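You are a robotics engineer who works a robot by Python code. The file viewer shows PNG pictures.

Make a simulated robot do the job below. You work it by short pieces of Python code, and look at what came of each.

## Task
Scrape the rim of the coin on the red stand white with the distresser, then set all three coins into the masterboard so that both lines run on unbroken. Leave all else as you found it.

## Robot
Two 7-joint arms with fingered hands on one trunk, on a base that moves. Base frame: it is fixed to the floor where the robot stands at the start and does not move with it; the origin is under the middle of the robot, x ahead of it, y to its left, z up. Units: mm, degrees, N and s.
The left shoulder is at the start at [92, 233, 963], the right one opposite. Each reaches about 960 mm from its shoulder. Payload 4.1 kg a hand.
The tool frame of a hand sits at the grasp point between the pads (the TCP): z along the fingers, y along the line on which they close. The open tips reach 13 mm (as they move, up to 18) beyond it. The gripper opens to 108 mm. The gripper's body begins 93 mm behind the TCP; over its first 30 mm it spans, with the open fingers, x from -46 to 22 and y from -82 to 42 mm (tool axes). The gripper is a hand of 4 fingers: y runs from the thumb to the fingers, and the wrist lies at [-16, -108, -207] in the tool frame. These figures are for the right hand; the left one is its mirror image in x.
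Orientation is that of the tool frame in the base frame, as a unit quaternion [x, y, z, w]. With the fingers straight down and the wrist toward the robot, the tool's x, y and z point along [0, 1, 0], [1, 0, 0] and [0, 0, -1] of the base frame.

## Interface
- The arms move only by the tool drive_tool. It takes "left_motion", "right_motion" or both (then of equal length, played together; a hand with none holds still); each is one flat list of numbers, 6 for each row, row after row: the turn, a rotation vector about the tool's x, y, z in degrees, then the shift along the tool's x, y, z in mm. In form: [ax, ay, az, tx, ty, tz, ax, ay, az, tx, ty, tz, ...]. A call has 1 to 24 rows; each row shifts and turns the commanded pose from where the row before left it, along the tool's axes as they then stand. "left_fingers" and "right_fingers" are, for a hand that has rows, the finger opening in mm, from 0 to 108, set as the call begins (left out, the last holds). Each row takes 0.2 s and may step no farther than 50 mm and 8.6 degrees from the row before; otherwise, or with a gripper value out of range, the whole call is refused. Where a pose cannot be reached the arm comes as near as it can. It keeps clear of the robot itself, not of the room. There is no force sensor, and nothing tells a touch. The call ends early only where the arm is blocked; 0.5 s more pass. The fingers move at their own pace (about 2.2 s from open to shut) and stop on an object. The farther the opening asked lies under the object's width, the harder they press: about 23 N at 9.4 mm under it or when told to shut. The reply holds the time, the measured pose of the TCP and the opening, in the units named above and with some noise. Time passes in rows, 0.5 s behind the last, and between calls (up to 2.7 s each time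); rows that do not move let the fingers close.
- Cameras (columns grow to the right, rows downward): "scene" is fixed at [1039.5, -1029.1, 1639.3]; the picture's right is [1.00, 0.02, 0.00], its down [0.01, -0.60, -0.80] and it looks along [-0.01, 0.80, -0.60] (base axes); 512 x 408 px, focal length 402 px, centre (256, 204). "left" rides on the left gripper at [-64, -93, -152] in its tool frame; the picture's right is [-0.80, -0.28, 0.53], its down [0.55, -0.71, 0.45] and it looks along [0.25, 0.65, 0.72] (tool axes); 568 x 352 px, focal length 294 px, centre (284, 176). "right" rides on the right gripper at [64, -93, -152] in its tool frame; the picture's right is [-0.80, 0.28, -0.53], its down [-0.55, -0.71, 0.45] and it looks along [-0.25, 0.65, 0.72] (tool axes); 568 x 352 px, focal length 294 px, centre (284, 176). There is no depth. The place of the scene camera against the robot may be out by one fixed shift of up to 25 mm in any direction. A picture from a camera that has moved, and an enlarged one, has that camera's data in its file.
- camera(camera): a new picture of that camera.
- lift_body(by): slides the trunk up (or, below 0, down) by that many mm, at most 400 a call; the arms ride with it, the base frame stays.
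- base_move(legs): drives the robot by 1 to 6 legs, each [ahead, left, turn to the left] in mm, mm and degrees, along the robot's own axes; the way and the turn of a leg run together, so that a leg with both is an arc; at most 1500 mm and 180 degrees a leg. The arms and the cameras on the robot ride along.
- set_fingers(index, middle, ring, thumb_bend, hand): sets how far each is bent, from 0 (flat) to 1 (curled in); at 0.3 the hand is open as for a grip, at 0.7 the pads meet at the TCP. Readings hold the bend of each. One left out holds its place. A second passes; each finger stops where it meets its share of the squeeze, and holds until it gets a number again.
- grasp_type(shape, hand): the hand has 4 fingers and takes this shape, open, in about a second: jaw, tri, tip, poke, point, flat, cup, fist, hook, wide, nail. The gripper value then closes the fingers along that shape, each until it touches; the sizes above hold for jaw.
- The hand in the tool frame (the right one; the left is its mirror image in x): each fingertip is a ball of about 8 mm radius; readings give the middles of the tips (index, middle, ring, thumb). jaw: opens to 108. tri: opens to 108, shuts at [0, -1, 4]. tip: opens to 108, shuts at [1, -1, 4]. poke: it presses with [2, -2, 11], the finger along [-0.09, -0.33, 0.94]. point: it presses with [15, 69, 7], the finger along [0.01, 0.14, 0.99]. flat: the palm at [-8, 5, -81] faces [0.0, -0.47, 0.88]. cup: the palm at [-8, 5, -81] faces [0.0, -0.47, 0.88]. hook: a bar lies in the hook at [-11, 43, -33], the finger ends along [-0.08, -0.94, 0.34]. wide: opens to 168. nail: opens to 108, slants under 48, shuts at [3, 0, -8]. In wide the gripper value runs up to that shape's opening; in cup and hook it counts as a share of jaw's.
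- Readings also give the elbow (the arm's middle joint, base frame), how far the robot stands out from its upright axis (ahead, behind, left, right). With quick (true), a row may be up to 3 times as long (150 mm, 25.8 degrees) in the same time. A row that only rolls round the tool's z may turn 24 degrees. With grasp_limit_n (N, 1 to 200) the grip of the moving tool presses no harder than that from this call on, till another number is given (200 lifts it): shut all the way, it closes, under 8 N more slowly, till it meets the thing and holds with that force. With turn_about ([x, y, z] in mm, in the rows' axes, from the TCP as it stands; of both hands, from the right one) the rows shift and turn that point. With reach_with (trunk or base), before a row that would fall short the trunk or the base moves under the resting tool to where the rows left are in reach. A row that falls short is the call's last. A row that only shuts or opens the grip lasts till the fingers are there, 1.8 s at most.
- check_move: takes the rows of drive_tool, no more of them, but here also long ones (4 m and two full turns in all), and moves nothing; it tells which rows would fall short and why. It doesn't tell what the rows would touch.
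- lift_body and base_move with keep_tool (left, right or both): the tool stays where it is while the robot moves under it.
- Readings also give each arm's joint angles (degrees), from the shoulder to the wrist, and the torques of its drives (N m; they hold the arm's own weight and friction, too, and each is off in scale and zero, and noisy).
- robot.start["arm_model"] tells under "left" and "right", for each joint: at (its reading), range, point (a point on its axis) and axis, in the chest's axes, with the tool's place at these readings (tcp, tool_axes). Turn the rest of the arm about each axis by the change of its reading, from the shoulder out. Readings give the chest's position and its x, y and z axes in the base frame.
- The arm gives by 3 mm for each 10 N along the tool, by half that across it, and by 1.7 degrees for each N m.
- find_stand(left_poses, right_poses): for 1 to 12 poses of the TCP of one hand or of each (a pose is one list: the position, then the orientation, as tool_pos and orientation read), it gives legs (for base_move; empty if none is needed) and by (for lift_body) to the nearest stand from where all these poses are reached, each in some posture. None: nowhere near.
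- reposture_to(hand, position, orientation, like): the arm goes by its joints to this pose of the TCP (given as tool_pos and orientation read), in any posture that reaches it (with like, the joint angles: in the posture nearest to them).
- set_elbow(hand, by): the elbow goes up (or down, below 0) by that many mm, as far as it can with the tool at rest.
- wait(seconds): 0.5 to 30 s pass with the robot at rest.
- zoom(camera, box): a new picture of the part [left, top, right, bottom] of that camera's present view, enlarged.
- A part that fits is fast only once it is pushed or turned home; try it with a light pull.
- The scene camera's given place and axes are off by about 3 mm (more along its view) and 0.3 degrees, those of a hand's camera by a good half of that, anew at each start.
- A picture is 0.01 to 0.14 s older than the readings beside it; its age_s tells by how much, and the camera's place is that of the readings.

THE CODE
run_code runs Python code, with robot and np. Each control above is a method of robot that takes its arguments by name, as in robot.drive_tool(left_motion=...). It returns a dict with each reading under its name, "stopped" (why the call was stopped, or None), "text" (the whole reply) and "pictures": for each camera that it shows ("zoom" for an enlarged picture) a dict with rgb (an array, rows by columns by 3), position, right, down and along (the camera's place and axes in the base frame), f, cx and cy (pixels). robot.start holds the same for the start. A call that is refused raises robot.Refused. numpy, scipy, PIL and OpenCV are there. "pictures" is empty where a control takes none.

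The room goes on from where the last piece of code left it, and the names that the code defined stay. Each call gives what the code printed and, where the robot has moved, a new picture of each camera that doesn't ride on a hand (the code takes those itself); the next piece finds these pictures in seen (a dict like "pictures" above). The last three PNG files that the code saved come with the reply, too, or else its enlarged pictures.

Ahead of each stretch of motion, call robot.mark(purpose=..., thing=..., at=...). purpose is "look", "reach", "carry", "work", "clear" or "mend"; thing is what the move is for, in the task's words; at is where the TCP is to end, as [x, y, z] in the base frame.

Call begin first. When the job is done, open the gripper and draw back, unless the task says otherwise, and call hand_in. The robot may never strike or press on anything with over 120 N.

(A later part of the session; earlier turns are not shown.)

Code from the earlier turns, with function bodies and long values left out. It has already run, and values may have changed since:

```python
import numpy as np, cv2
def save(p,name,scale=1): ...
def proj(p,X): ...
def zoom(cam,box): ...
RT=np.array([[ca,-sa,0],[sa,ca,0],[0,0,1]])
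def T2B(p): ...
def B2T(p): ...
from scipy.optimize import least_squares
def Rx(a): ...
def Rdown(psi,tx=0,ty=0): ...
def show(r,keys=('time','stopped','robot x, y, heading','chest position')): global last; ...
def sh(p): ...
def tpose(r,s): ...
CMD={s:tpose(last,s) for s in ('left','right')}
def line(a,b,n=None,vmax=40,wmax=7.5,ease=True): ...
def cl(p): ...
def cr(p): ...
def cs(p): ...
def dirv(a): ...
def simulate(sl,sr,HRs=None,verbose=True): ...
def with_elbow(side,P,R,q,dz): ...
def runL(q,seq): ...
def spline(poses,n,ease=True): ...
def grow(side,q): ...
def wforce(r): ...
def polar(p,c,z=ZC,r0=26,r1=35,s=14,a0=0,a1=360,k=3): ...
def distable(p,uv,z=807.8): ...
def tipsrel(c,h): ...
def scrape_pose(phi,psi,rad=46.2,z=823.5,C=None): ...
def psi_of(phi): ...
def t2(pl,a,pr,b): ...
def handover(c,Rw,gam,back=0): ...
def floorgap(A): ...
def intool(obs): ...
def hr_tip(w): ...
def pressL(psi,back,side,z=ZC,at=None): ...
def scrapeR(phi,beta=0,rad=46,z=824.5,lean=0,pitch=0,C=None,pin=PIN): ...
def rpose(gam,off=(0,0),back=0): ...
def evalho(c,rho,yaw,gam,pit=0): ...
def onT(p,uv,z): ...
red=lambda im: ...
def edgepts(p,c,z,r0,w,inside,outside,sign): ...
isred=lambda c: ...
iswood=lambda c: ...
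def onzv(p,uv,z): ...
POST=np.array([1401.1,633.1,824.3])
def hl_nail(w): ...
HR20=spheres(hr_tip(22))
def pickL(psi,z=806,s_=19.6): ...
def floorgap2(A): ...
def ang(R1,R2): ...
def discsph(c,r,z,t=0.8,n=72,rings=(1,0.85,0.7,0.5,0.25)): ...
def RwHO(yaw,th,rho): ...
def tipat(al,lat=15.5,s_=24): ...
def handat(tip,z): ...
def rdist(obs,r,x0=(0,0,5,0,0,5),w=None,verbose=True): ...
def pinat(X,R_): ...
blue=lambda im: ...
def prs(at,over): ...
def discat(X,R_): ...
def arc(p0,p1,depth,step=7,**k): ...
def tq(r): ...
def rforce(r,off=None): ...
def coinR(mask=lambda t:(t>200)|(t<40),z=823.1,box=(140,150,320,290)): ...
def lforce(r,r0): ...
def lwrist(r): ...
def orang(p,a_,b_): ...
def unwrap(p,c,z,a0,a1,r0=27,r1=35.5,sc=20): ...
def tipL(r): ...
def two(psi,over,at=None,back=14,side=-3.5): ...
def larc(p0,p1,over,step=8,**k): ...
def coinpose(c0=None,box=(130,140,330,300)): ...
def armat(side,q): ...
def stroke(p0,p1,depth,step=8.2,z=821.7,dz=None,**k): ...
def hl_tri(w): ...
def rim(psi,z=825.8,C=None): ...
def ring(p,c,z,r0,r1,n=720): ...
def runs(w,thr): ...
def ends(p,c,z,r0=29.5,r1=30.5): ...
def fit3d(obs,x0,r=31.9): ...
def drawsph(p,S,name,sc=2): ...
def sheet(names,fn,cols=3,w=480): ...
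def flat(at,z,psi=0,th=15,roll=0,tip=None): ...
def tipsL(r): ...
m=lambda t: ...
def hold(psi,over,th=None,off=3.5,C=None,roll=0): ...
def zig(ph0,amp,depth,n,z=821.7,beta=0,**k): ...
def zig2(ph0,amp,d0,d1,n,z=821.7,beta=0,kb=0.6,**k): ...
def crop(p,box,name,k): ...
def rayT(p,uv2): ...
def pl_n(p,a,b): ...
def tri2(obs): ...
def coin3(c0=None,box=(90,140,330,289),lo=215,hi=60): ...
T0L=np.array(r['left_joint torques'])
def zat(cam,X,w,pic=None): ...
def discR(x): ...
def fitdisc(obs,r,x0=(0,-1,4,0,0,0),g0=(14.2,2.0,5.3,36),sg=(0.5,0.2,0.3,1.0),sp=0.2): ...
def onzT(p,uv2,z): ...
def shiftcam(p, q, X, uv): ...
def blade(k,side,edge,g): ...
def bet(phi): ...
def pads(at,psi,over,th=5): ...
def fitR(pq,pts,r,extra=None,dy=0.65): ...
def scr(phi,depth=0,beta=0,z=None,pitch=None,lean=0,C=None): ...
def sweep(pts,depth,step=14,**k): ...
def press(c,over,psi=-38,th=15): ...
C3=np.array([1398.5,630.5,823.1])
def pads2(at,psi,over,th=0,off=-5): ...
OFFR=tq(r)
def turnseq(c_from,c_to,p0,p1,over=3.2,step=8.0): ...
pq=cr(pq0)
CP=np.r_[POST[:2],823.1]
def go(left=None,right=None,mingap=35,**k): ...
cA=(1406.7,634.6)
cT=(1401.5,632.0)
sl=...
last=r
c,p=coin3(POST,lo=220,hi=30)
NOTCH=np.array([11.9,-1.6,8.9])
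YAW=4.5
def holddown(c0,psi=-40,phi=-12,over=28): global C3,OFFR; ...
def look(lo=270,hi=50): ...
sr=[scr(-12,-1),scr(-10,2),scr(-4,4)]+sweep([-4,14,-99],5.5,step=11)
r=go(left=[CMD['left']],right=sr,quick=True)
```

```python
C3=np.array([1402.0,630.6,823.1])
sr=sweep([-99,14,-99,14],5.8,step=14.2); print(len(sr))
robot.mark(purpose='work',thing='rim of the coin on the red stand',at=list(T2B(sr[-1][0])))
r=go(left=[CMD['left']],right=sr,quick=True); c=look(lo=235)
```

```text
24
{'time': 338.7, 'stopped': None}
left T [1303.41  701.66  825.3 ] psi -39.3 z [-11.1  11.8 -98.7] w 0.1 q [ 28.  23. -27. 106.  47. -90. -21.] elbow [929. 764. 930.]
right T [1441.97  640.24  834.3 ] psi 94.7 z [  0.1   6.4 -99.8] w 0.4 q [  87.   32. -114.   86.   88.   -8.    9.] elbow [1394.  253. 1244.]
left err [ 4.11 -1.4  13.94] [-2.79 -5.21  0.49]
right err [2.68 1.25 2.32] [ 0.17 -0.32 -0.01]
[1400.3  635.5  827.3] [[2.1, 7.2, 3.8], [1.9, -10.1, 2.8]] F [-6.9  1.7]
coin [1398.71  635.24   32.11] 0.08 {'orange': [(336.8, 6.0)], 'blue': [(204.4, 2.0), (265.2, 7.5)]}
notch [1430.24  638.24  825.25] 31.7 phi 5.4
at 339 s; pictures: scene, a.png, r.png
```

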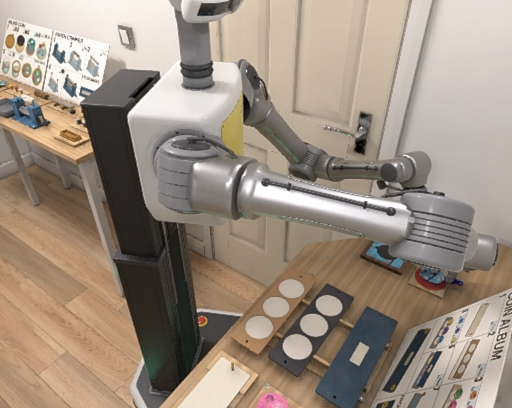

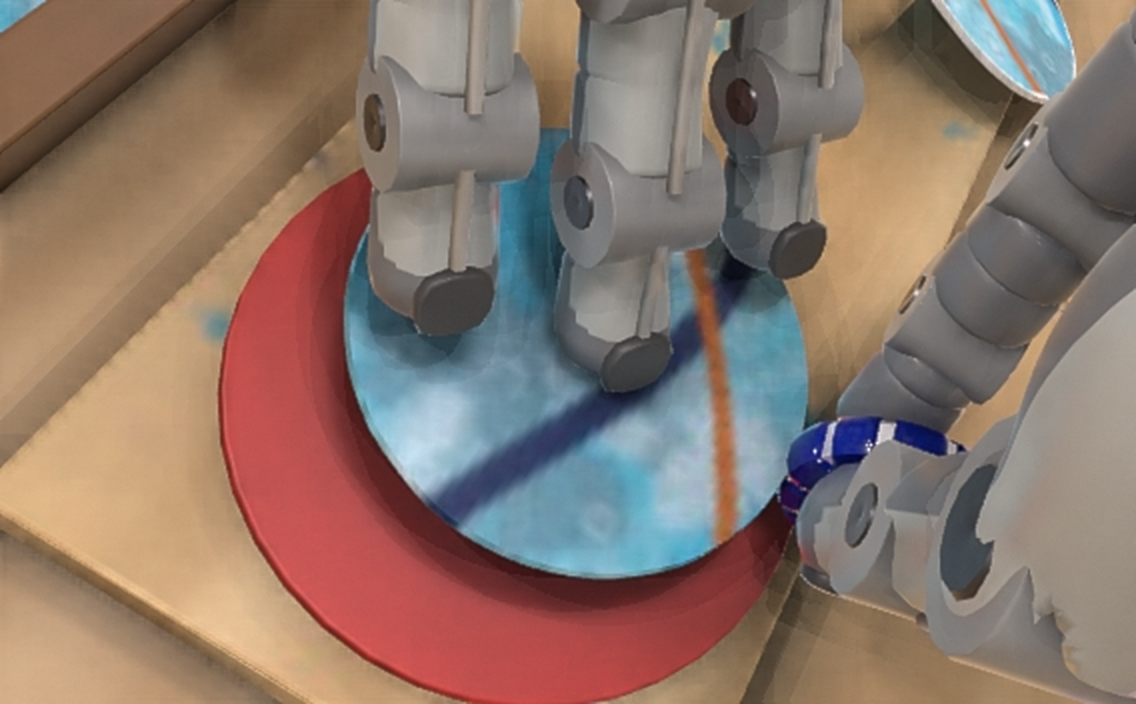

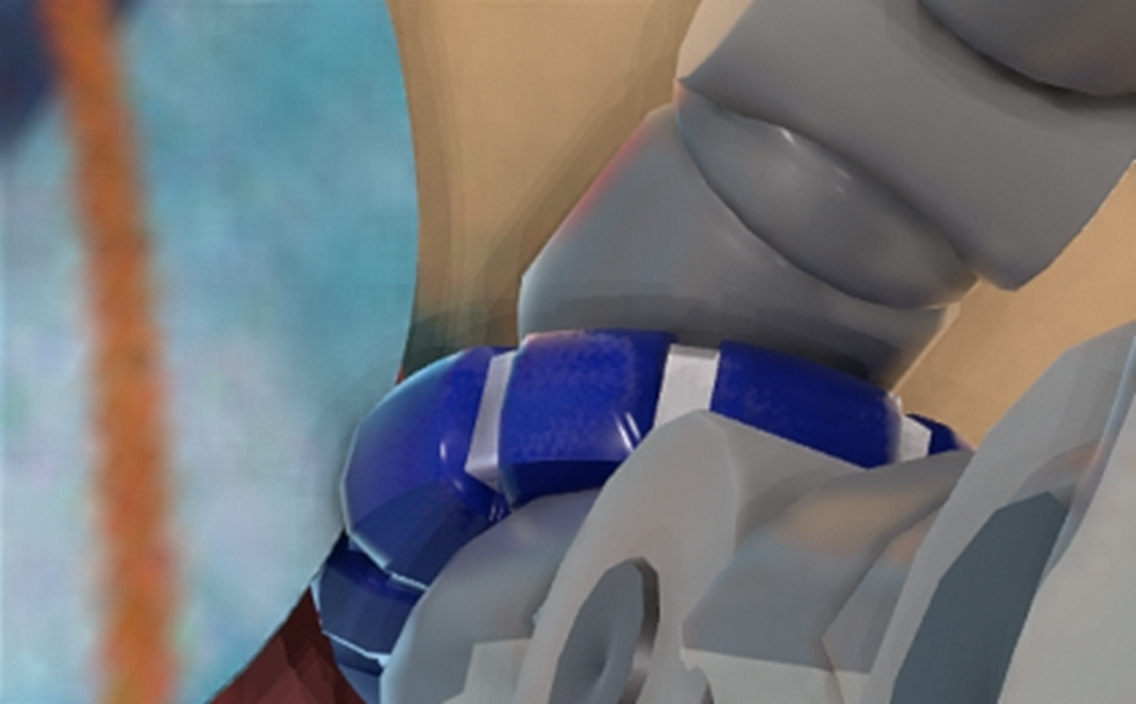

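```python
qL=np.array(last['left_joint angles'])
lift=[flat((1402,633),826,-40,15),flat((1402,633),846,-40,12)]
swing=[pads2(POST,p_,-14) for p_ in np.linspace(-40,35,11)[1:]]
turn=turnseq(POST,POST,35,-60,step=6.9)
for dz in (0,-25,-45):
    q=runL(qL,lift)[-1][:7].astype(float)
    if dz: q=with_elbow('left',*lift[-1],q,dz)
    o=runL(q,[lift[-1]]+swing+turn); print(dz,o[0],o[10],o[-1],o[:,-1].min(),sep='\n  ')
q=runL(qL,lift+swing)[-1][:7].astype(float)
for dz in (-10,-20,-30):
    q2=with_elbow('left',*swing[-1],q,dz); o=runL(q2,[swing[-1]]+turn); print('at 35',dz,o[0],o[-1],o[:,-1].min(),sep='\n  ')
```

```text
0
  [ 32  23 -27 106  49 -95 -19   0 951 770 944  89  60]
  [ 15  -9 -36 104 -26 -94  42   0 937 537 872 299 264]
  [ 35  25 -25  90  67 -85 -48   0 965 784 962  41  39]
  39
-25
  [  29   14  -18  105   41 -103  -26    0  965  717  919  103   99]
  [ 11 -17 -30 102 -32 -89  33   0 935 482 879 299 293]
  [ 33  18 -16  89  60 -93 -52   0 975 745 941  41  71]
  71
-45
  [  29    1   -6  102   27 -111  -39    0  992  642  907  103  144]
  [  9 -23 -25 101 -37 -85  27   0 936 446 890 300 308]
  [ 32  13 -11  89  55 -97 -55   0 984 720 932  41  89]
  89
at 35
  -10
  [ 16  -7 -38 104 -24 -95  44   0 937 549 871 299 257]
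  [ 36  26 -27  90  69 -84 -48   0 963 791 967  41  32]
  32
at 35
  -20
  [ 16  -7 -38 104 -24 -95  44   0 937 549 871 299 257]
  [ 36  26 -27  90  69 -84 -48   0 963 791 967  41  32]
  32
at 35
  -30
  [ 16  -7 -38 104 -24 -95  44   0 937 549 871 299 257]
  [ 36  26 -27  90  69 -84 -48   0 963 791 967  41  32]
  32
at 339 s; pictures: none, as the robot has not moved
```

```python
def release(c,psi=-40,psi_to=10):
    global last,OFFR,pq
    sl=[CMD['left']]+line(CMD['left'],flat(c,827,psi,15),n=2)+[flat(c,848,psi,14)]+line(flat(c,848,psi,14),pads2(POST,psi_to,-13),n=int(abs(psi_to-psi)/6.2)+1)
    P,R=CMD['right']; ph=np.degrees(np.arctan2(R[1,1],R[0,1]))-90+YAW+5
    sr=[scr(ph,-5,beta=bet(ph))]+spline([scr(ph,-5,beta=bet(ph)),scr((ph-25)/2,-18,z=824.5),scr(-25,-22,C=CP,z=825)],7)
    print(simulate(sl,sr,HR20,verbose=False).min(0).round())
    robot.mark(purpose='reach',thing='coin on the red stand',at=list(T2B(sl[-1][0])))
    r=go(left=sl,right=sr)
    r=robot.set_fingers(middle=0.0,index=0.09,ring=0.09,hand='left'); last=r; print(r['left_bend'],r['left_fingertips'],tipsL(r)); OFFR=tq(r)
    c,p=coin3(POST,lo=250,hi=40); save(p,'a.png',2)
    pq0=zoom('right',[250,214,300,245]); save(pq0,'r.png',2); pq=cr(pq0); return c
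c=release((1402.5,633.5))
```

```text
[  27.   88.  166.   80.   26.    0.    0.  631.  867. 1117.  -98.  -44.]
left elbow at end [904 631 867] least gap to wall/handle 88 59 ik err 0
{'time': 342.8, 'stopped': None}
left T [1306.02  603.23  828.9 ] psi 10.3 z [   0.2   -0.1 -100. ] w 0.1 q [ 18.  12. -40. 116.   2. -89.  33.] elbow [902. 670. 876.]
right T [1461.1   607.28  833.9 ] psi 60.5 z [  3.    4.5 -99.9] w 1.4 q [ 64.  38. -86.  95.  33. -44.  61.] elbow [1390.  163. 1124.]
left err [ 0.7  -1.81  0.8 ] [-0.04 -0.11  0.26]
right err [ 0.09  1.99 -0.08] [-0.45  0.   -0.02]
[0.09, 0.0, 0.09, 0.3] [[-11.6, 94.0, -16.2], [11.5, 115.4, -21.4], [33.1, 93.7, -14.8], [-14.2, 54.2, -30.1]] [[1400.6  608.6  845.3]
 [1417.6  635.2  850.5]
 [1392.4  652.6  843.8]
 [1361.9  599.   859.1]]
coin [1402.08  633.78   30.84] 0.39 {'orange': [(39.0, 1.5)], 'blue': []}
at 344 s; pictures: scene, a.png, r.png
```

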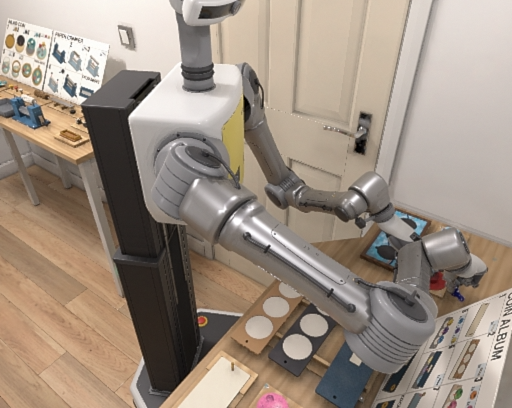

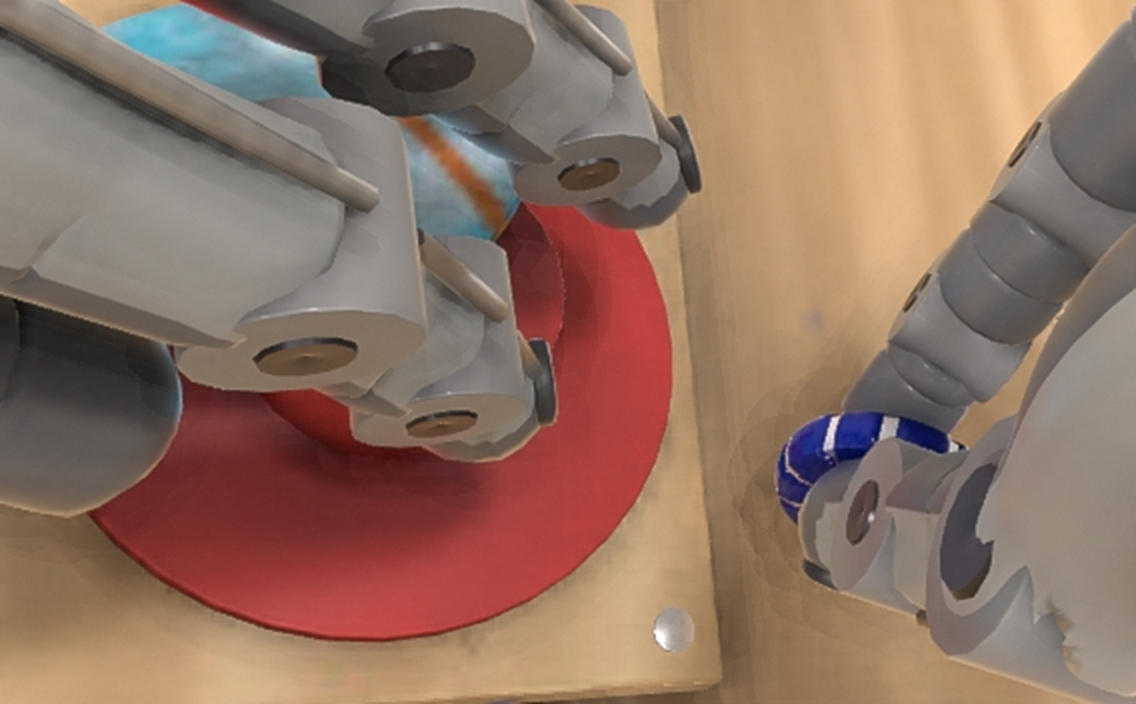

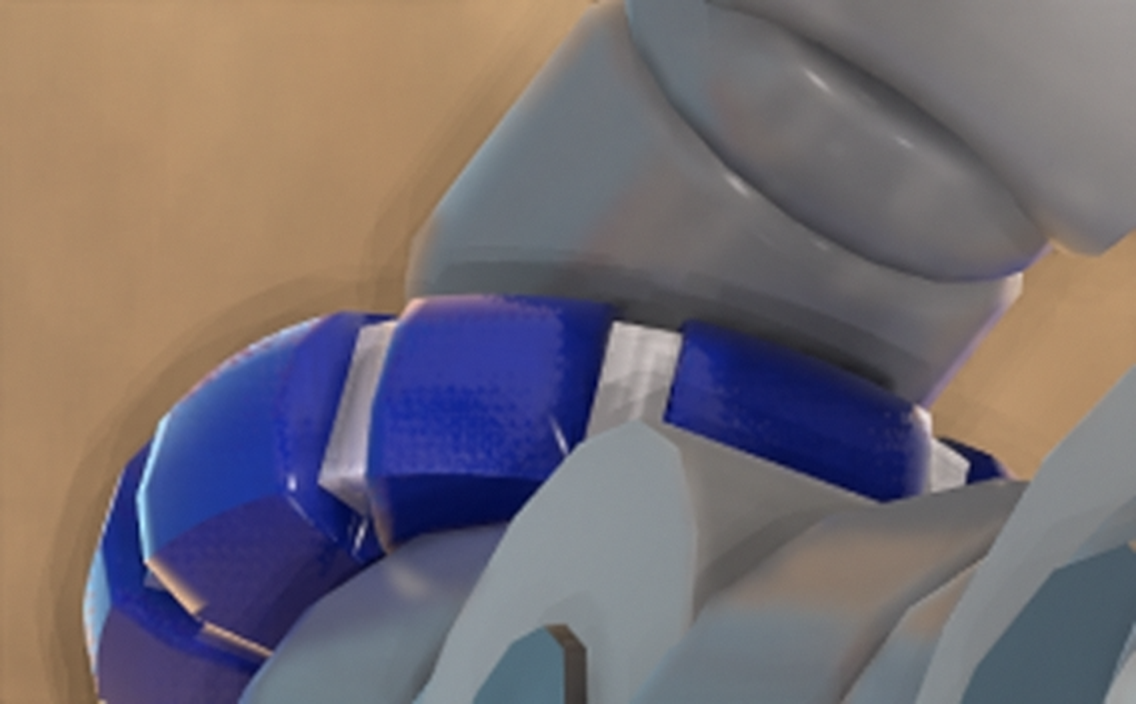

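```python
X0=np.array([1380,655,815.])
qR=zat('right',X0,200); save(qR,'r.png',2); qL_2=zat('left',X0,220); save(qL_2,'l.png',2); qS=zat('scene',X0,70); save(qS,'s.png',2)
```

```text
at 344 s; pictures: r.png, l.png, s.png
```

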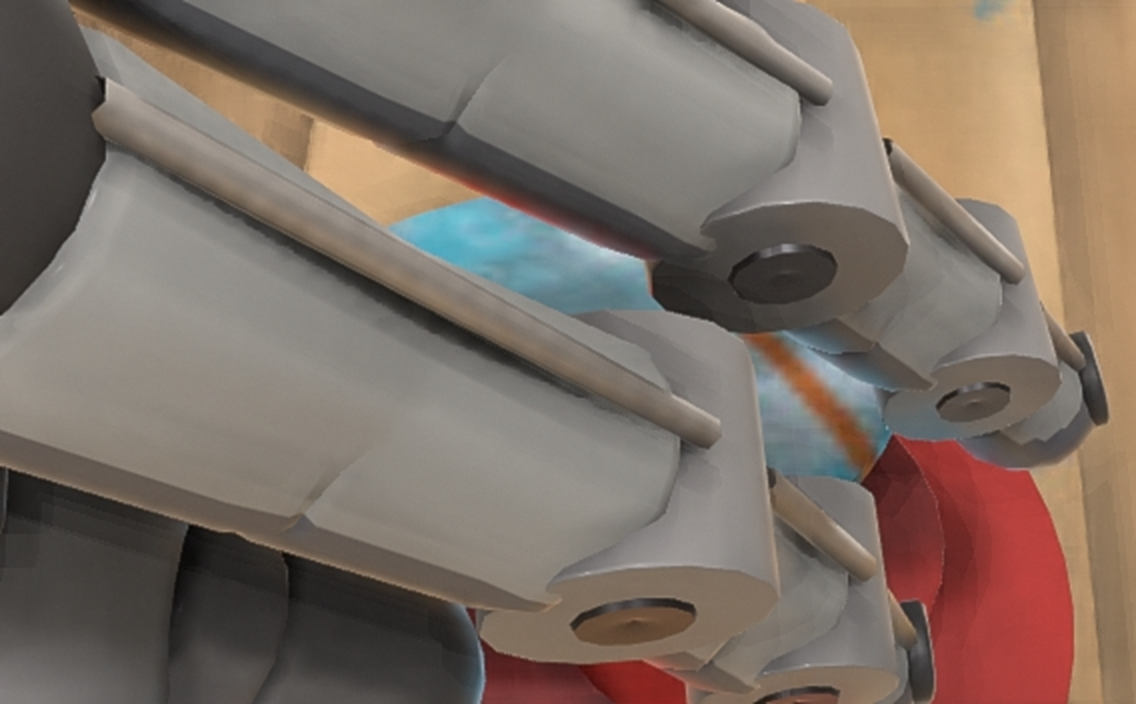

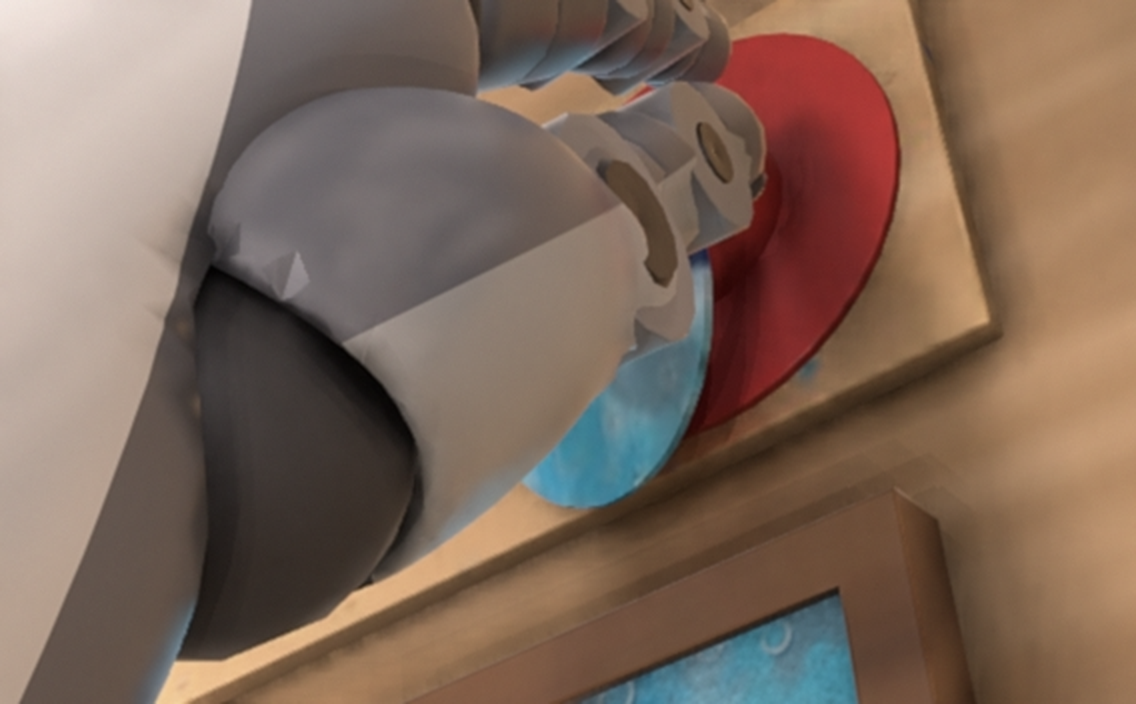

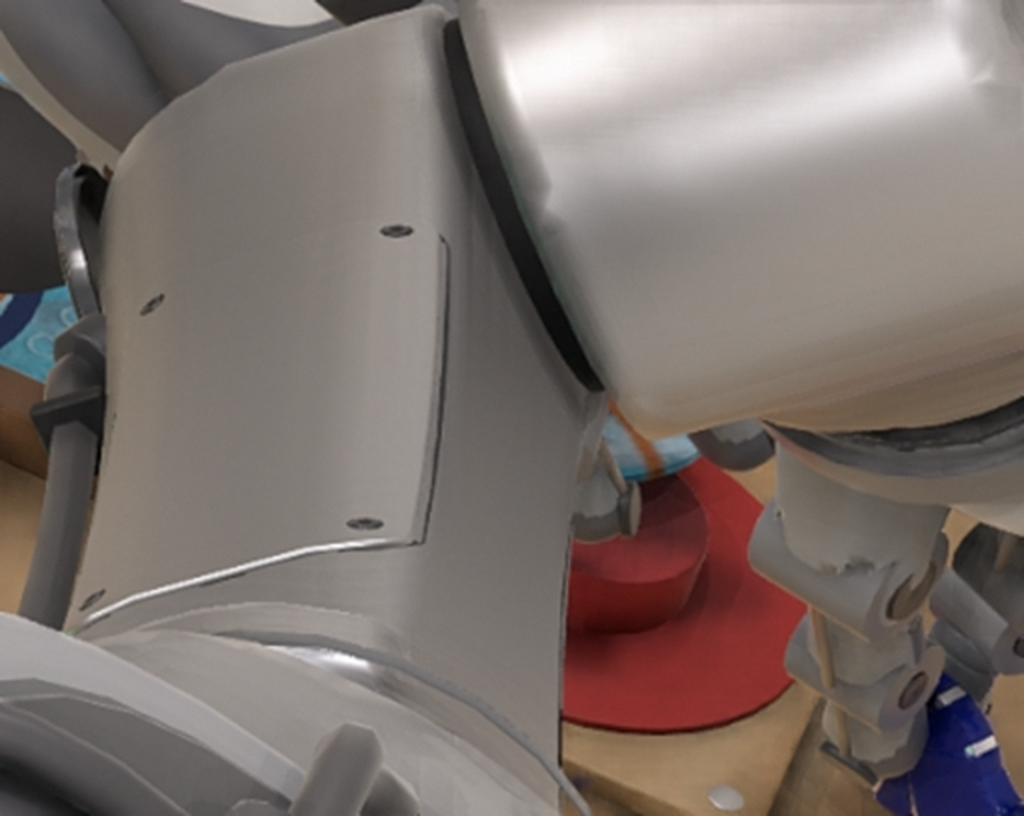

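```python
obs=[(cr(qR),[(392,227),(440,208),(490,197),(890,438),(872,472)]),(cl(qL_2),[(524,483),(550,501),(580,506),(625,485),(660,448),(688,390),(704,320),(706,262)]),(cs(qS),[(625,474),(660,472),(695,457)])]
x3,R3_=fit3d(obs,[1378,658,819,-15,-15])
n3=R3_[:,2]; print(np.degrees(np.arctan2(n3[1],n3[0])), x3[:2]-POST[:2], np.linalg.norm(x3[:2]-POST[:2]))
pts=[(2,1,1,(614,321)),(2,1,-1,(684,333)),(3,1,1,(362,328)),(3,1,-1,(397,321)),(3,-1,1,(318,481)),(4,-1,1,(143,584))]
nt,Rd=fitR(pq,pts,last)
```

```text
centre [1381.18  647.91  822.12] normal [-0.26  0.28  0.92] tilt 22.7 res 2.48 low [1361.3   669.6   809.81] high [1401.06  626.21  834.42]
132.5097385868853 [-19.92  14.81] 24.821043222945207
centre [-1.  -1.4 10.1] tilts [ 4.5 -3.7  7.3] notch [12.5 -2.5 12.6] normal [ 0.98 -0.08  0.18] axis [0.06 0.99 0.08] res 2.3
at 344 s; pictures: none, as the robot has not moved
```

```python
def fitlean(obs,post,rp,x0,zlow=806.0,ztop=821.5,r=31.9):
    th=np.linspace(0,2*np.pi,1440,endpoint=False)
    def pose(x):
        D,az=x; tau=0.4
        for _ in range(20): s=(D-rp)/np.cos(tau); tau=np.arcsin((ztop-zlow)/(r+s))
        d=dirv(az); n=np.sin(tau)*d+[0,0,np.cos(tau)]; e1=np.cos(tau)*d-[0,0,np.sin(tau)]; e2=np.cross(n,e1)
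        c=np.r_[post[:2],ztop]+rp*d+s*e1+1.6*n
        return c,n,c+r*(np.outer(np.cos(th),e1)+np.outer(np.sin(th),e2))
    def f(x):
        c,n,X=pose(x); o=[]
        for p,pts in obs:
            uv=proj(p,X@RT.T)*2; dist=np.linalg.norm(B2T(p['position'])-c)
            for q in pts:
                d=np.linalg.norm(uv-q,axis=1); k=d.argmin(); t=uv[(k+1)%len(uv)]-uv[k-1]; t/=np.linalg.norm(t)
                e=np.array(q)-uv[k]; o.append((e[0]*t[1]-e[1]*t[0])/2*dist/p['f'])
        return np.array(o)
    s=least_squares(f,np.array(x0,float),loss='soft_l1',diff_step=1e-4); c,n,X=pose(s.x)
    print('D,az',s.x.round(1),'centre',c.round(1),'tilt',np.degrees(np.arccos(n[2])).round(1),'res',s.fun.round(1),'high',X[X[:,2].argmax()].round(1)); return s.x,c,n
xl,cl_,nl=fitlean(obs,POST,19,[26,135])
```

```text
D,az [ 24.5 137.4] centre [1382.5  650.1  820.5] tilt 24.1 res [-0.6 -0.6 -0.2  2.4  1.9  1.2  0.7  0.4  0.7  0.4  0.2 -0.4 -1.1  0.5 -0.6 -0.6] high [1404.   630.4  833.5]
at 344 s; pictures: none, as the robot has not moved
```

```python
FRb=np.array([33.1,93.7,-14.8])
def ringp(at,z,psi=10): return flat(at,z,psi,0,tip=FRb)
s0=ringp((1391.5,642.2),841); s1=ringp((1393.8,639.9),827.2); s2=ringp((1393.8+19.3,639.9-18),827.2)
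sl=line(CMD['left'],s0,n=2)+line(s0,s1,n=5,ease=False)+[s1]+line(s1,s2,n=6)
RS=Rdown(60)@Rx(-4); t0=(np.array([1474,600,833.]),RS); t1=(np.array([1474,600,826.3]),RS)
sr=line(CMD['right'],t0,n=3)+line(t0,t1,n=4)
print(simulate(sl,sr,HR20,verbose=False).min(0).round())
robot.mark(purpose='mend',thing='coin on the red stand',at=list(T2B(s2[0])))
r=go(left=sl,right=sr); print(tipsL(r),r['left_bend'],rforce(r)[1],r['right_joint torques'])
c,p=coin3(POST,box=(60,130,330,297),lo=250,hi=40); save(p,'a.png',2)
P,R=tpose(last,'right'); pS=zat('scene',P+R@[-8,0,8],40); save(pS,'s.png',2); pL=zat('left',P+R@[0,0,8],80); save(pL,'l.png',2)
```

```text
[   8.  171.  128.   91.   35.    0.    0.  652.  874. 1115.  -89.  -43.]
left elbow at end [922 652 877] least gap to wall/handle 190 174 ik err 0
{'time': 347.0, 'stopped': None}
left T [1327.63  571.61  812.4 ] psi 10.3 z [   0.6    0.4 -100. ] w 27.3 q [ 23.  14. -48. 111.   2. -86.  42.] elbow [926. 688. 891.]
right T [1474.08  601.28  826.7 ] psi 59.9 z [  3.4   5.3 -99.8] w 1.4 q [ 64.  38. -87.  93.  32. -42.  61.] elbow [1391.  161. 1121.]
left err [ 1.06 -1.42 -0.  ] [ 0.23 -0.34  0.26]
right err [0.08 1.28 0.4 ] [-0.4   0.06 -0.09]
[[1421.4  576.5  827.5]
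 [1439.   603.4  834.6]
 [1414.3  621.5  829.9]
 [1383.3  567.2  842.8]] [0.08, 0.0, 0.09, 0.31] [0.01 0.06 0.01] [20.96, 8.85, 12.96, 1.46, -1.25, 0.38, -0.02]
coin [1402.01  631.82   31.73] 0.08 {'orange': [], 'blue': [(63.9, 8.0), (259.5, 12.5)]}
at 347 s; pictures: scene, a.png, s.png, l.png
```

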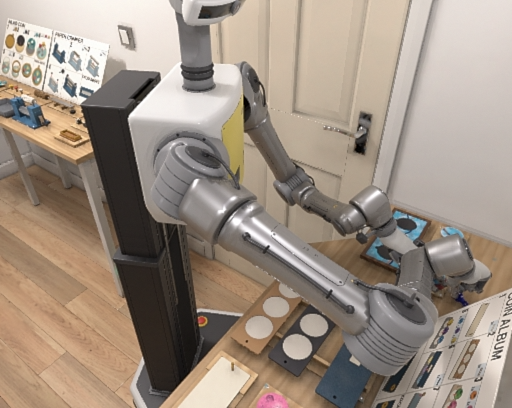

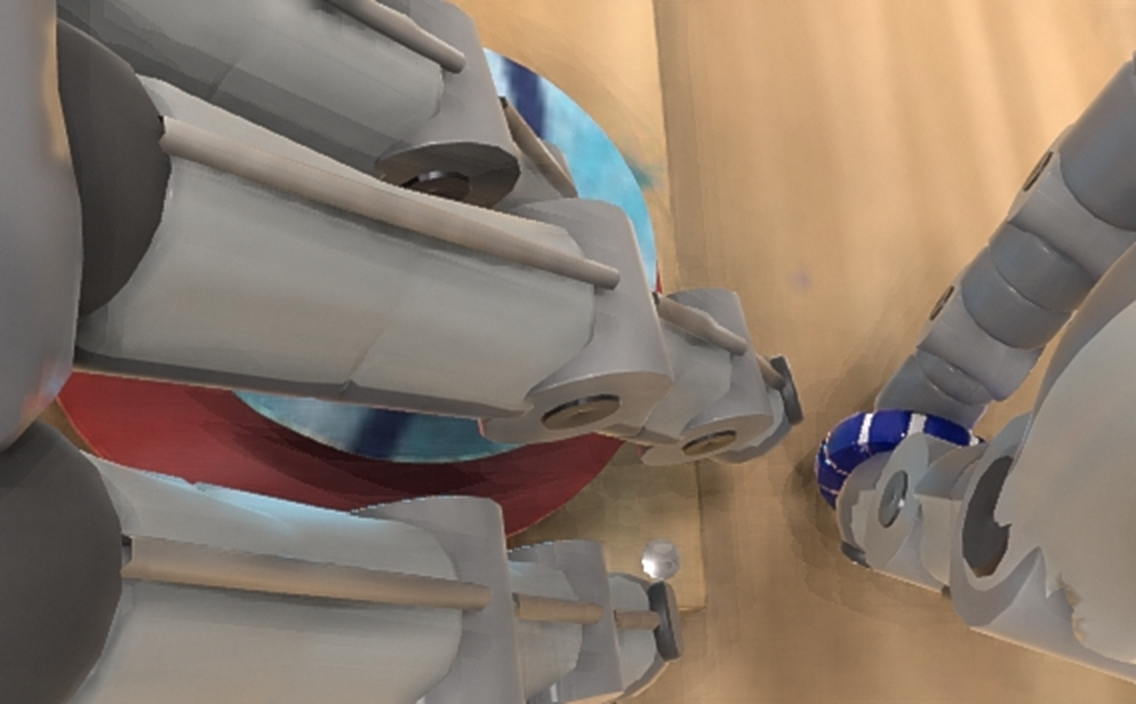

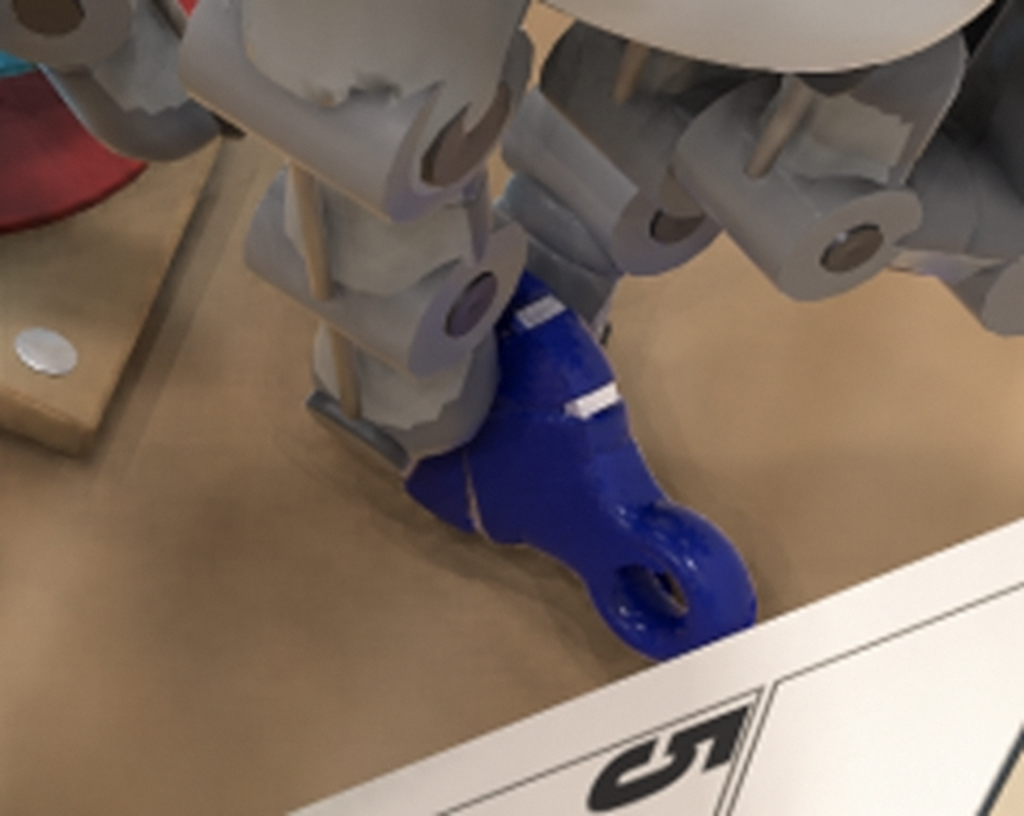

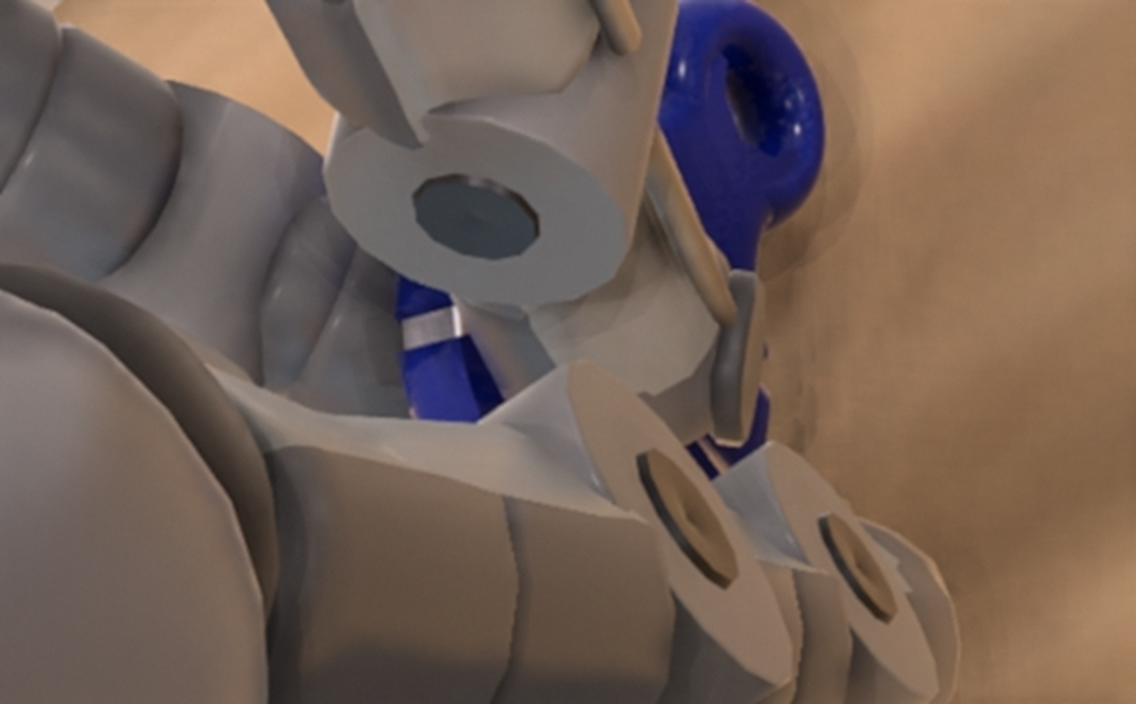

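```python
T0R=np.array(last['right_joint torques'])
cA=(1402.0,631.8); cT=(1401.5,632.5)
up=ringp((1412.5,622.5),836)
sl=[ringp((1413,622),833),pads2((1408,622),10,-8,off=-3),pads2(cA,10,-4,off=-3),pads2(cA,10,0.5,off=-3),pads2(cA,10,3,off=-3)]
t=np.arange(1,12)/11; t=0.6*t+0.4*(3*t**2-2*t**3)
sl+=[pads2(np.array(cA)+(np.array(cT)-cA)*k,10-66*k,3,off=-3) for k in t]
t2_=(np.array([1474,600,822.8]),RS); sr=line(CMD['right'],t2_,n=3)
o=runL(np.array(last['left_joint angles']),sl); print(o[[4,8,10,12,15]])
```

```text
[[  21   17  -46  114    5  -85   40    0  904  708  891  151  139]
 [  24   29  -43  115   28  -73   20    0  889  779  926   80   70]
 [  28   34  -42  112   44  -67    3    0  895  814  957   45   24]
 [  33   37  -42  105   60  -65  -15    0  913  835  984   24  -14]
 [  40   37  -42   94   76  -69  -38    0  949  841 1010   18  -32]]
at 347 s; pictures: none, as the robot has not moved
```

```python
def tseq(cA,cT,p0,p1,over=3,off=-3,step=6.9):
    n=int(np.ceil(abs(p1-p0)/step)); t=np.arange(1,n+1)/n; t=0.6*t+0.4*(3*t**2-2*t**3)
    return [pads2(np.array(cA[:2])+(np.array(cT[:2])-cA[:2])*k,p0+(p1-p0)*k,over,off=off) for k in t]
sl=sl[:5]+tseq(cA,cA,10,-14)
robot.mark(purpose='work',thing='coin on the red stand',at=list(T2B(pads2(cT,-60,3,off=-3)[0])))
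r=go(left=sl,right=sr); print(np.array(r['right_joint torques'])-T0R)
r=robot.set_elbow(hand='left',by=-48); show(r)
r=go(left=tseq(cA,cT,-14,-60),right=[CMD['right']]); print(tipsL(r),r['left_bend'],np.array(r['right_joint torques'])-T0R)
c,p=coin3(POST,box=(60,130,330,297),lo=230,hi=40); save(p,'a.png',2)
P,R=tpose(last,'right'); pS=zat('scene',P+R@[-8,0,8],40); save(pS,'s.png',2); pL=zat('left',P+R@[0,0,8],80); save(pL,'l.png',2)
```

```text
left elbow at end [889 783 930] least gap to wall/handle 76 64 ik err 0
{'time': 349.5, 'stopped': None}
left T [1305.85  644.97  814.1 ] psi -13.9 z [   1.    -0.2 -100. ] w 30.4 q [ 24.  30. -43. 116.  29. -72.  19.] elbow [887. 781. 930.]
right T [1474.49  601.92  823.4 ] psi 59.9 z [  3.4   5.3 -99.8] w 1.3 q [ 64.  38. -87.  93.  32. -42.  61.] elbow [1391.  162. 1115.]
left err [0.82 0.33 2.  ] [-0.14 -0.6   0.08]
right err [0.49 1.92 0.6 ] [-0.4   0.06 -0.09]
[-1.4  -0.51 -1.23 -0.31  0.07 -0.01  0.  ]
{'time': 350.6, 'stopped': None, 'robot x, y, heading': [869.5, -219.1, -7.3], 'chest position': [872.6, -219.0, 1230.6]}
left T [1305.88  644.75  813.9 ] psi -13.8 z [   1.    -0.2 -100. ] w 26.9 q [ 18.  17. -31. 114.  24. -81.   4.] elbow [887. 706. 887.]
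right T [1474.52  602.06  823.4 ] psi 59.9 z [  3.4   5.3 -99.8] w 1.4 q [ 63.  38. -87.  93.  32. -42.  61.] elbow [1391.  162. 1115.]
left elbow at end [964 792 969] least gap to wall/handle 43 30 ik err 0
Traceback (most recent call last):
  File "code245", line 8, in <module>
    r=go(left=tseq(cA,cT,-14,-60),right=[CMD['right']]); print(tipsL(r),r['left_bend'],np.array(r['right_joint torques'])-T0R)
  File "code232", line 8, in go
    assert g>=mingap, 'elbow too near the wall or handle'
           ^^^^^^^^^
AssertionError: elbow too near the wall or handle
at 351 s; pictures: scene
```

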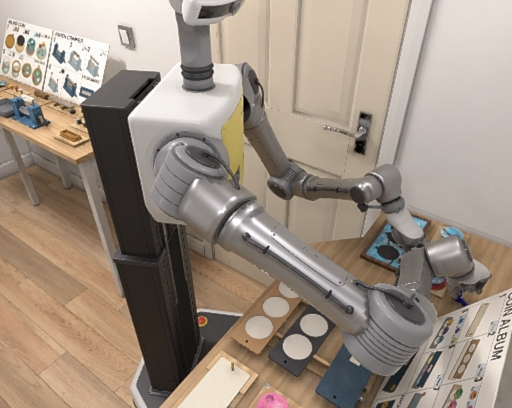

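```python
r=go(left=tseq(cA,cT,-14,-53),right=[CMD['right']]); print(tipsL(r),r['left_bend'],np.array(r['right_joint torques'])-T0R)
c,p=coin3(POST,box=(60,130,330,297),lo=230,hi=40); save(p,'a.png',2)
P,R=tpose(last,'right'); pS=zat('scene',P+R@[-8,0,8],40); save(pS,'s.png',2); pL=zat('left',P+R@[0,0,8],70); save(pL,'l.png',2)
```

```text
left elbow at end [945 788 955] least gap to wall/handle 56 40 ik err 0
{'time': 353.6, 'stopped': None}
left T [1334.42  703.32  813.7 ] psi -52.8 z [   0.4   -0.2 -100. ] w 30.1 q [ 33.  29. -29.  97.  66. -79. -38.] elbow [941. 799. 961.]
right T [1474.54  602.2   823.3 ] psi 59.9 z [  3.4   5.3 -99.8] w 1.4 q [ 63.  38. -87.  93.  32. -42.  61.] elbow [1391.  162. 1115.]
left err [ 0.21 -0.19  1.6 ] [-0.12 -0.23  0.25]
right err [0.54 2.2  0.5 ] [-0.4   0.06 -0.09]
[[1384.   619.   832.1]
 [1413.3  618.5  835.6]
 [1415.7  648.1  829.7]
 [1355.8  651.6  844. ]] [0.05, 0.0, 0.1, 0.31] [-1.38  0.28 -1.78 -0.33  0.43 -0.2   0.03]
coin [1401.18  633.25   31.65] 0.06 {'orange': [(291.4, 5.5)], 'blue': [(25.0, 9.5), (101.7, 8.0), (107.5, 1.5), (116.8, 12.0), (186.1, 8.0), (218.3, 8.5)]}
at 354 s; pictures: scene, a.png, s.png, l.png
```

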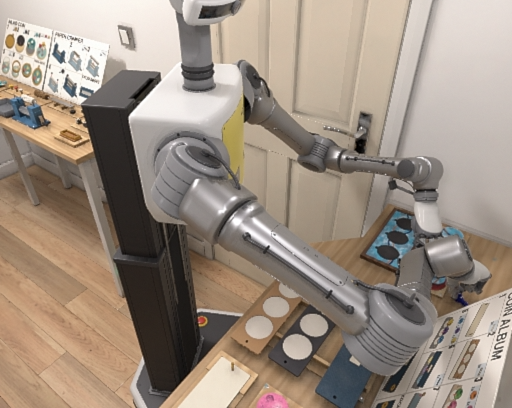

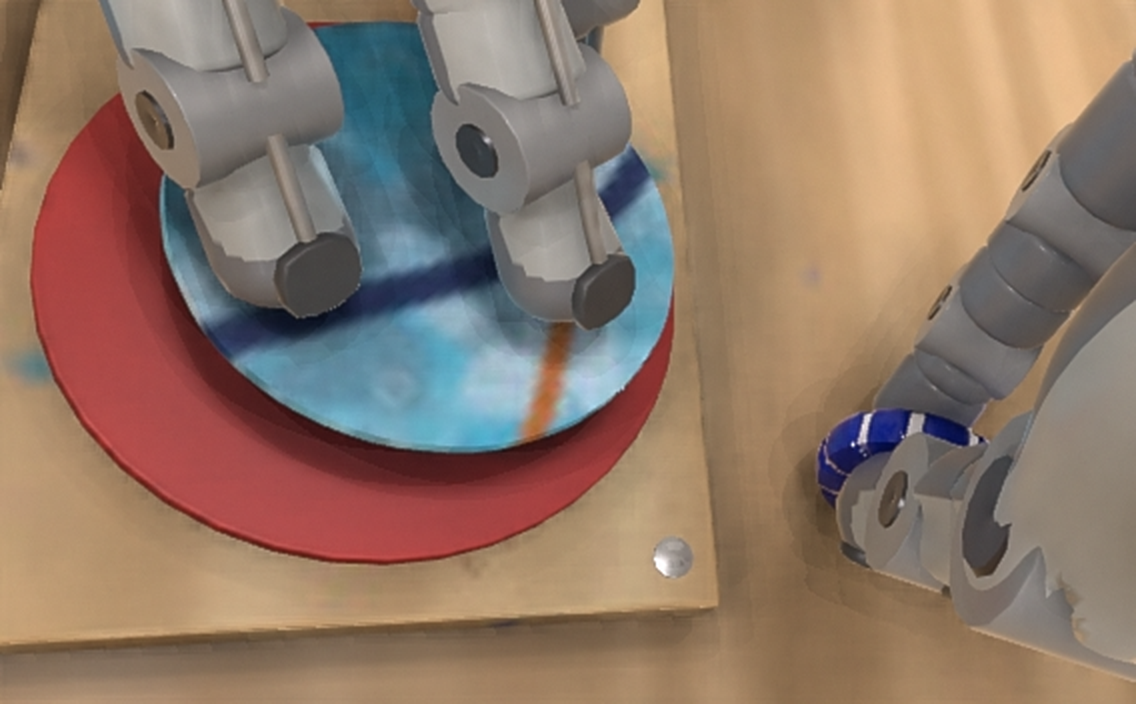

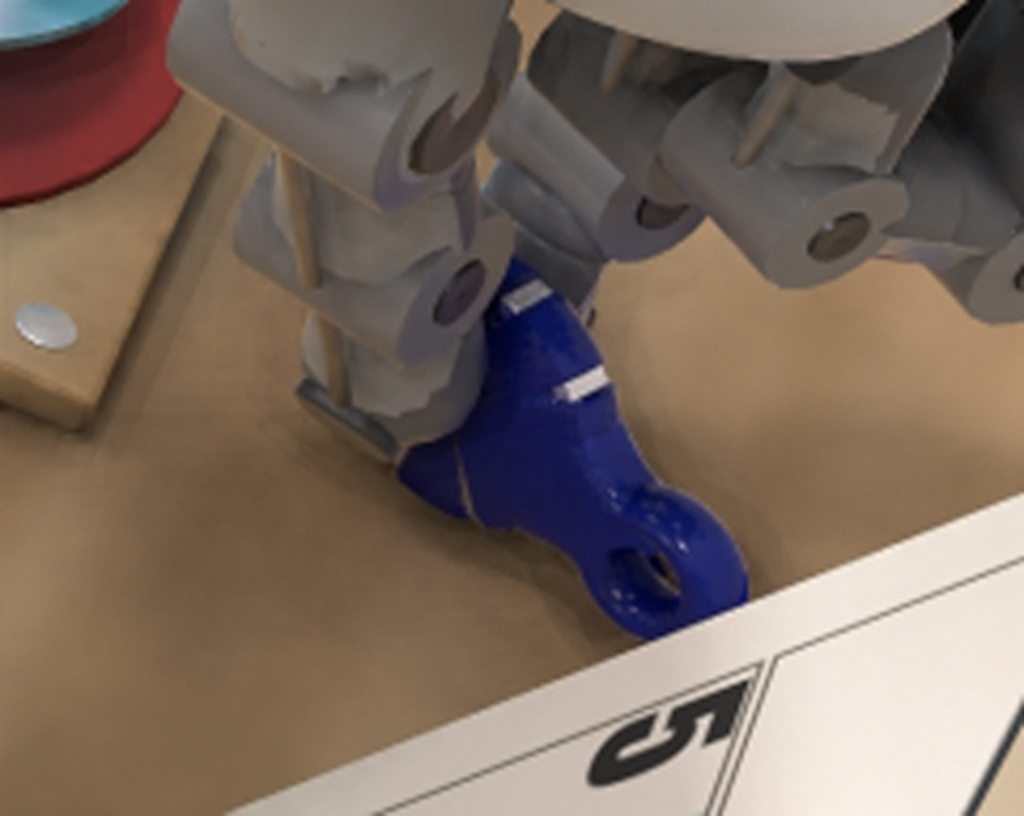

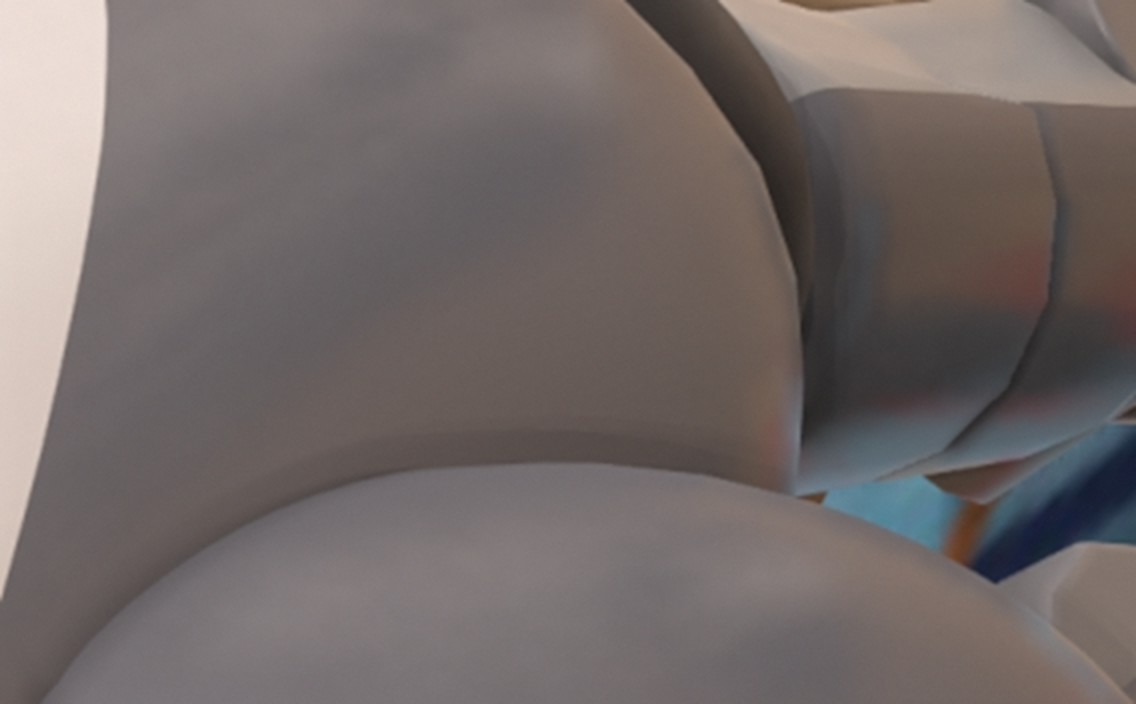

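```python
robot.mark(purpose='reach',thing='coin on the red stand',at=list(T2B(pads2(cT,2,-8,off=-3)[0])))
r=robot.set_elbow(hand='left',by=-50); show(r)
sl=[pads2(cT,-53,-4,off=-3),pads2(cT,-49,-10,off=-3)]+[pads2(cT,p_,-10,off=-3) for p_ in np.linspace(-49,2,8)[1:]]
t3=(np.array([1474,600,820.3]),RS)
r=go(left=sl,right=line(CMD['right'],t3,n=3)); print(tipsL(r),r['left_bend'],np.array(r['right_joint torques'])-T0R)
print(runL(np.array(last['left_joint angles']),tseq(cT,cT,2,-58))[[3,5,6,7,8]])
c,p=coin3(POST,box=(60,130,330,297),lo=250,hi=40); save(p,'a.png',2)
P,R=tpose(last,'right'); pS=zat('scene',P+R@[-8,0,8],40); save(pS,'s.png',2); pL=zat('left',P+R@[0,0,8],70); save(pL,'l.png',2)
```

```text
{'time': 354.9, 'stopped': None, 'robot x, y, heading': [869.5, -219.1, -7.3], 'chest position': [873.9, -218.2, 1231.4]}
left T [1334.35  702.54  813.7 ] psi -52.6 z [  -0.    -0.3 -100. ] w 28.5 q [ 29.   9.  -8.  95.  48. -98. -50.] elbow [972. 691. 912.]
right T [1474.54  602.2   823.3 ] psi 59.9 z [  3.4   5.3 -99.8] w 1.4 q [ 63.  38. -87.  93.  32. -42.  61.] elbow [1391.  162. 1115.]
left elbow at end [921 524 867] least gap to wall/handle 56 107 ik err 0
{'time': 357.9, 'stopped': None}
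left T [1306.39  618.05  825.7 ] psi 2.1 z [  -0.5   -0.2 -100. ] w 28.5 q [ 17.  12. -35. 116.   8. -87.  21.] elbow [897. 669. 876.]
right T [1474.57  601.98  823.  ] psi 59.9 z [  3.6   5.3 -99.8] w 1.4 q [ 63.  38. -86.  93.  32. -42.  61.] elbow [1390.  160. 1118.]
left err [ 1.65 -0.07  0.6 ] [-0.1   0.31  0.14]
right err [0.57 1.98 2.7 ] [-0.4  -0.06 -0.09]
[[1401.5  611.2  841.9]
 [1421.4  633.9  846.5]
 [1400.   653.2  839.5]
 [1361.2  605.9  855.5]] [0.07, 0.0, 0.09, 0.31] [-3.41 -0.68 -3.6  -0.45  0.65 -0.42 -0.03]
[[ 22  23 -31 112  37 -78  -4   0 894 749 908 110  95]
 [ 27  27 -30 105  54 -77 -22   0 914 782 937  77  55]
 [ 30  28 -29 100  61 -78 -31   0 929 791 950  68  41]
 [ 33  28 -29  96  66 -79 -38   0 944 797 962  56  29]
 [ 35  28 -30  92  69 -81 -44   0 957 800 971  46  22]]
coin [1399.97  633.45   32.14] 0.04 {'orange': [(185.3, 9.0), (292.0, 6.0)], 'blue': [(102.7, 1.5), (114.5, 9.0), (220.6, 11.5), (234.8, 5.0)]}
at 358 s; pictures: scene, a.png, s.png, l.png
```

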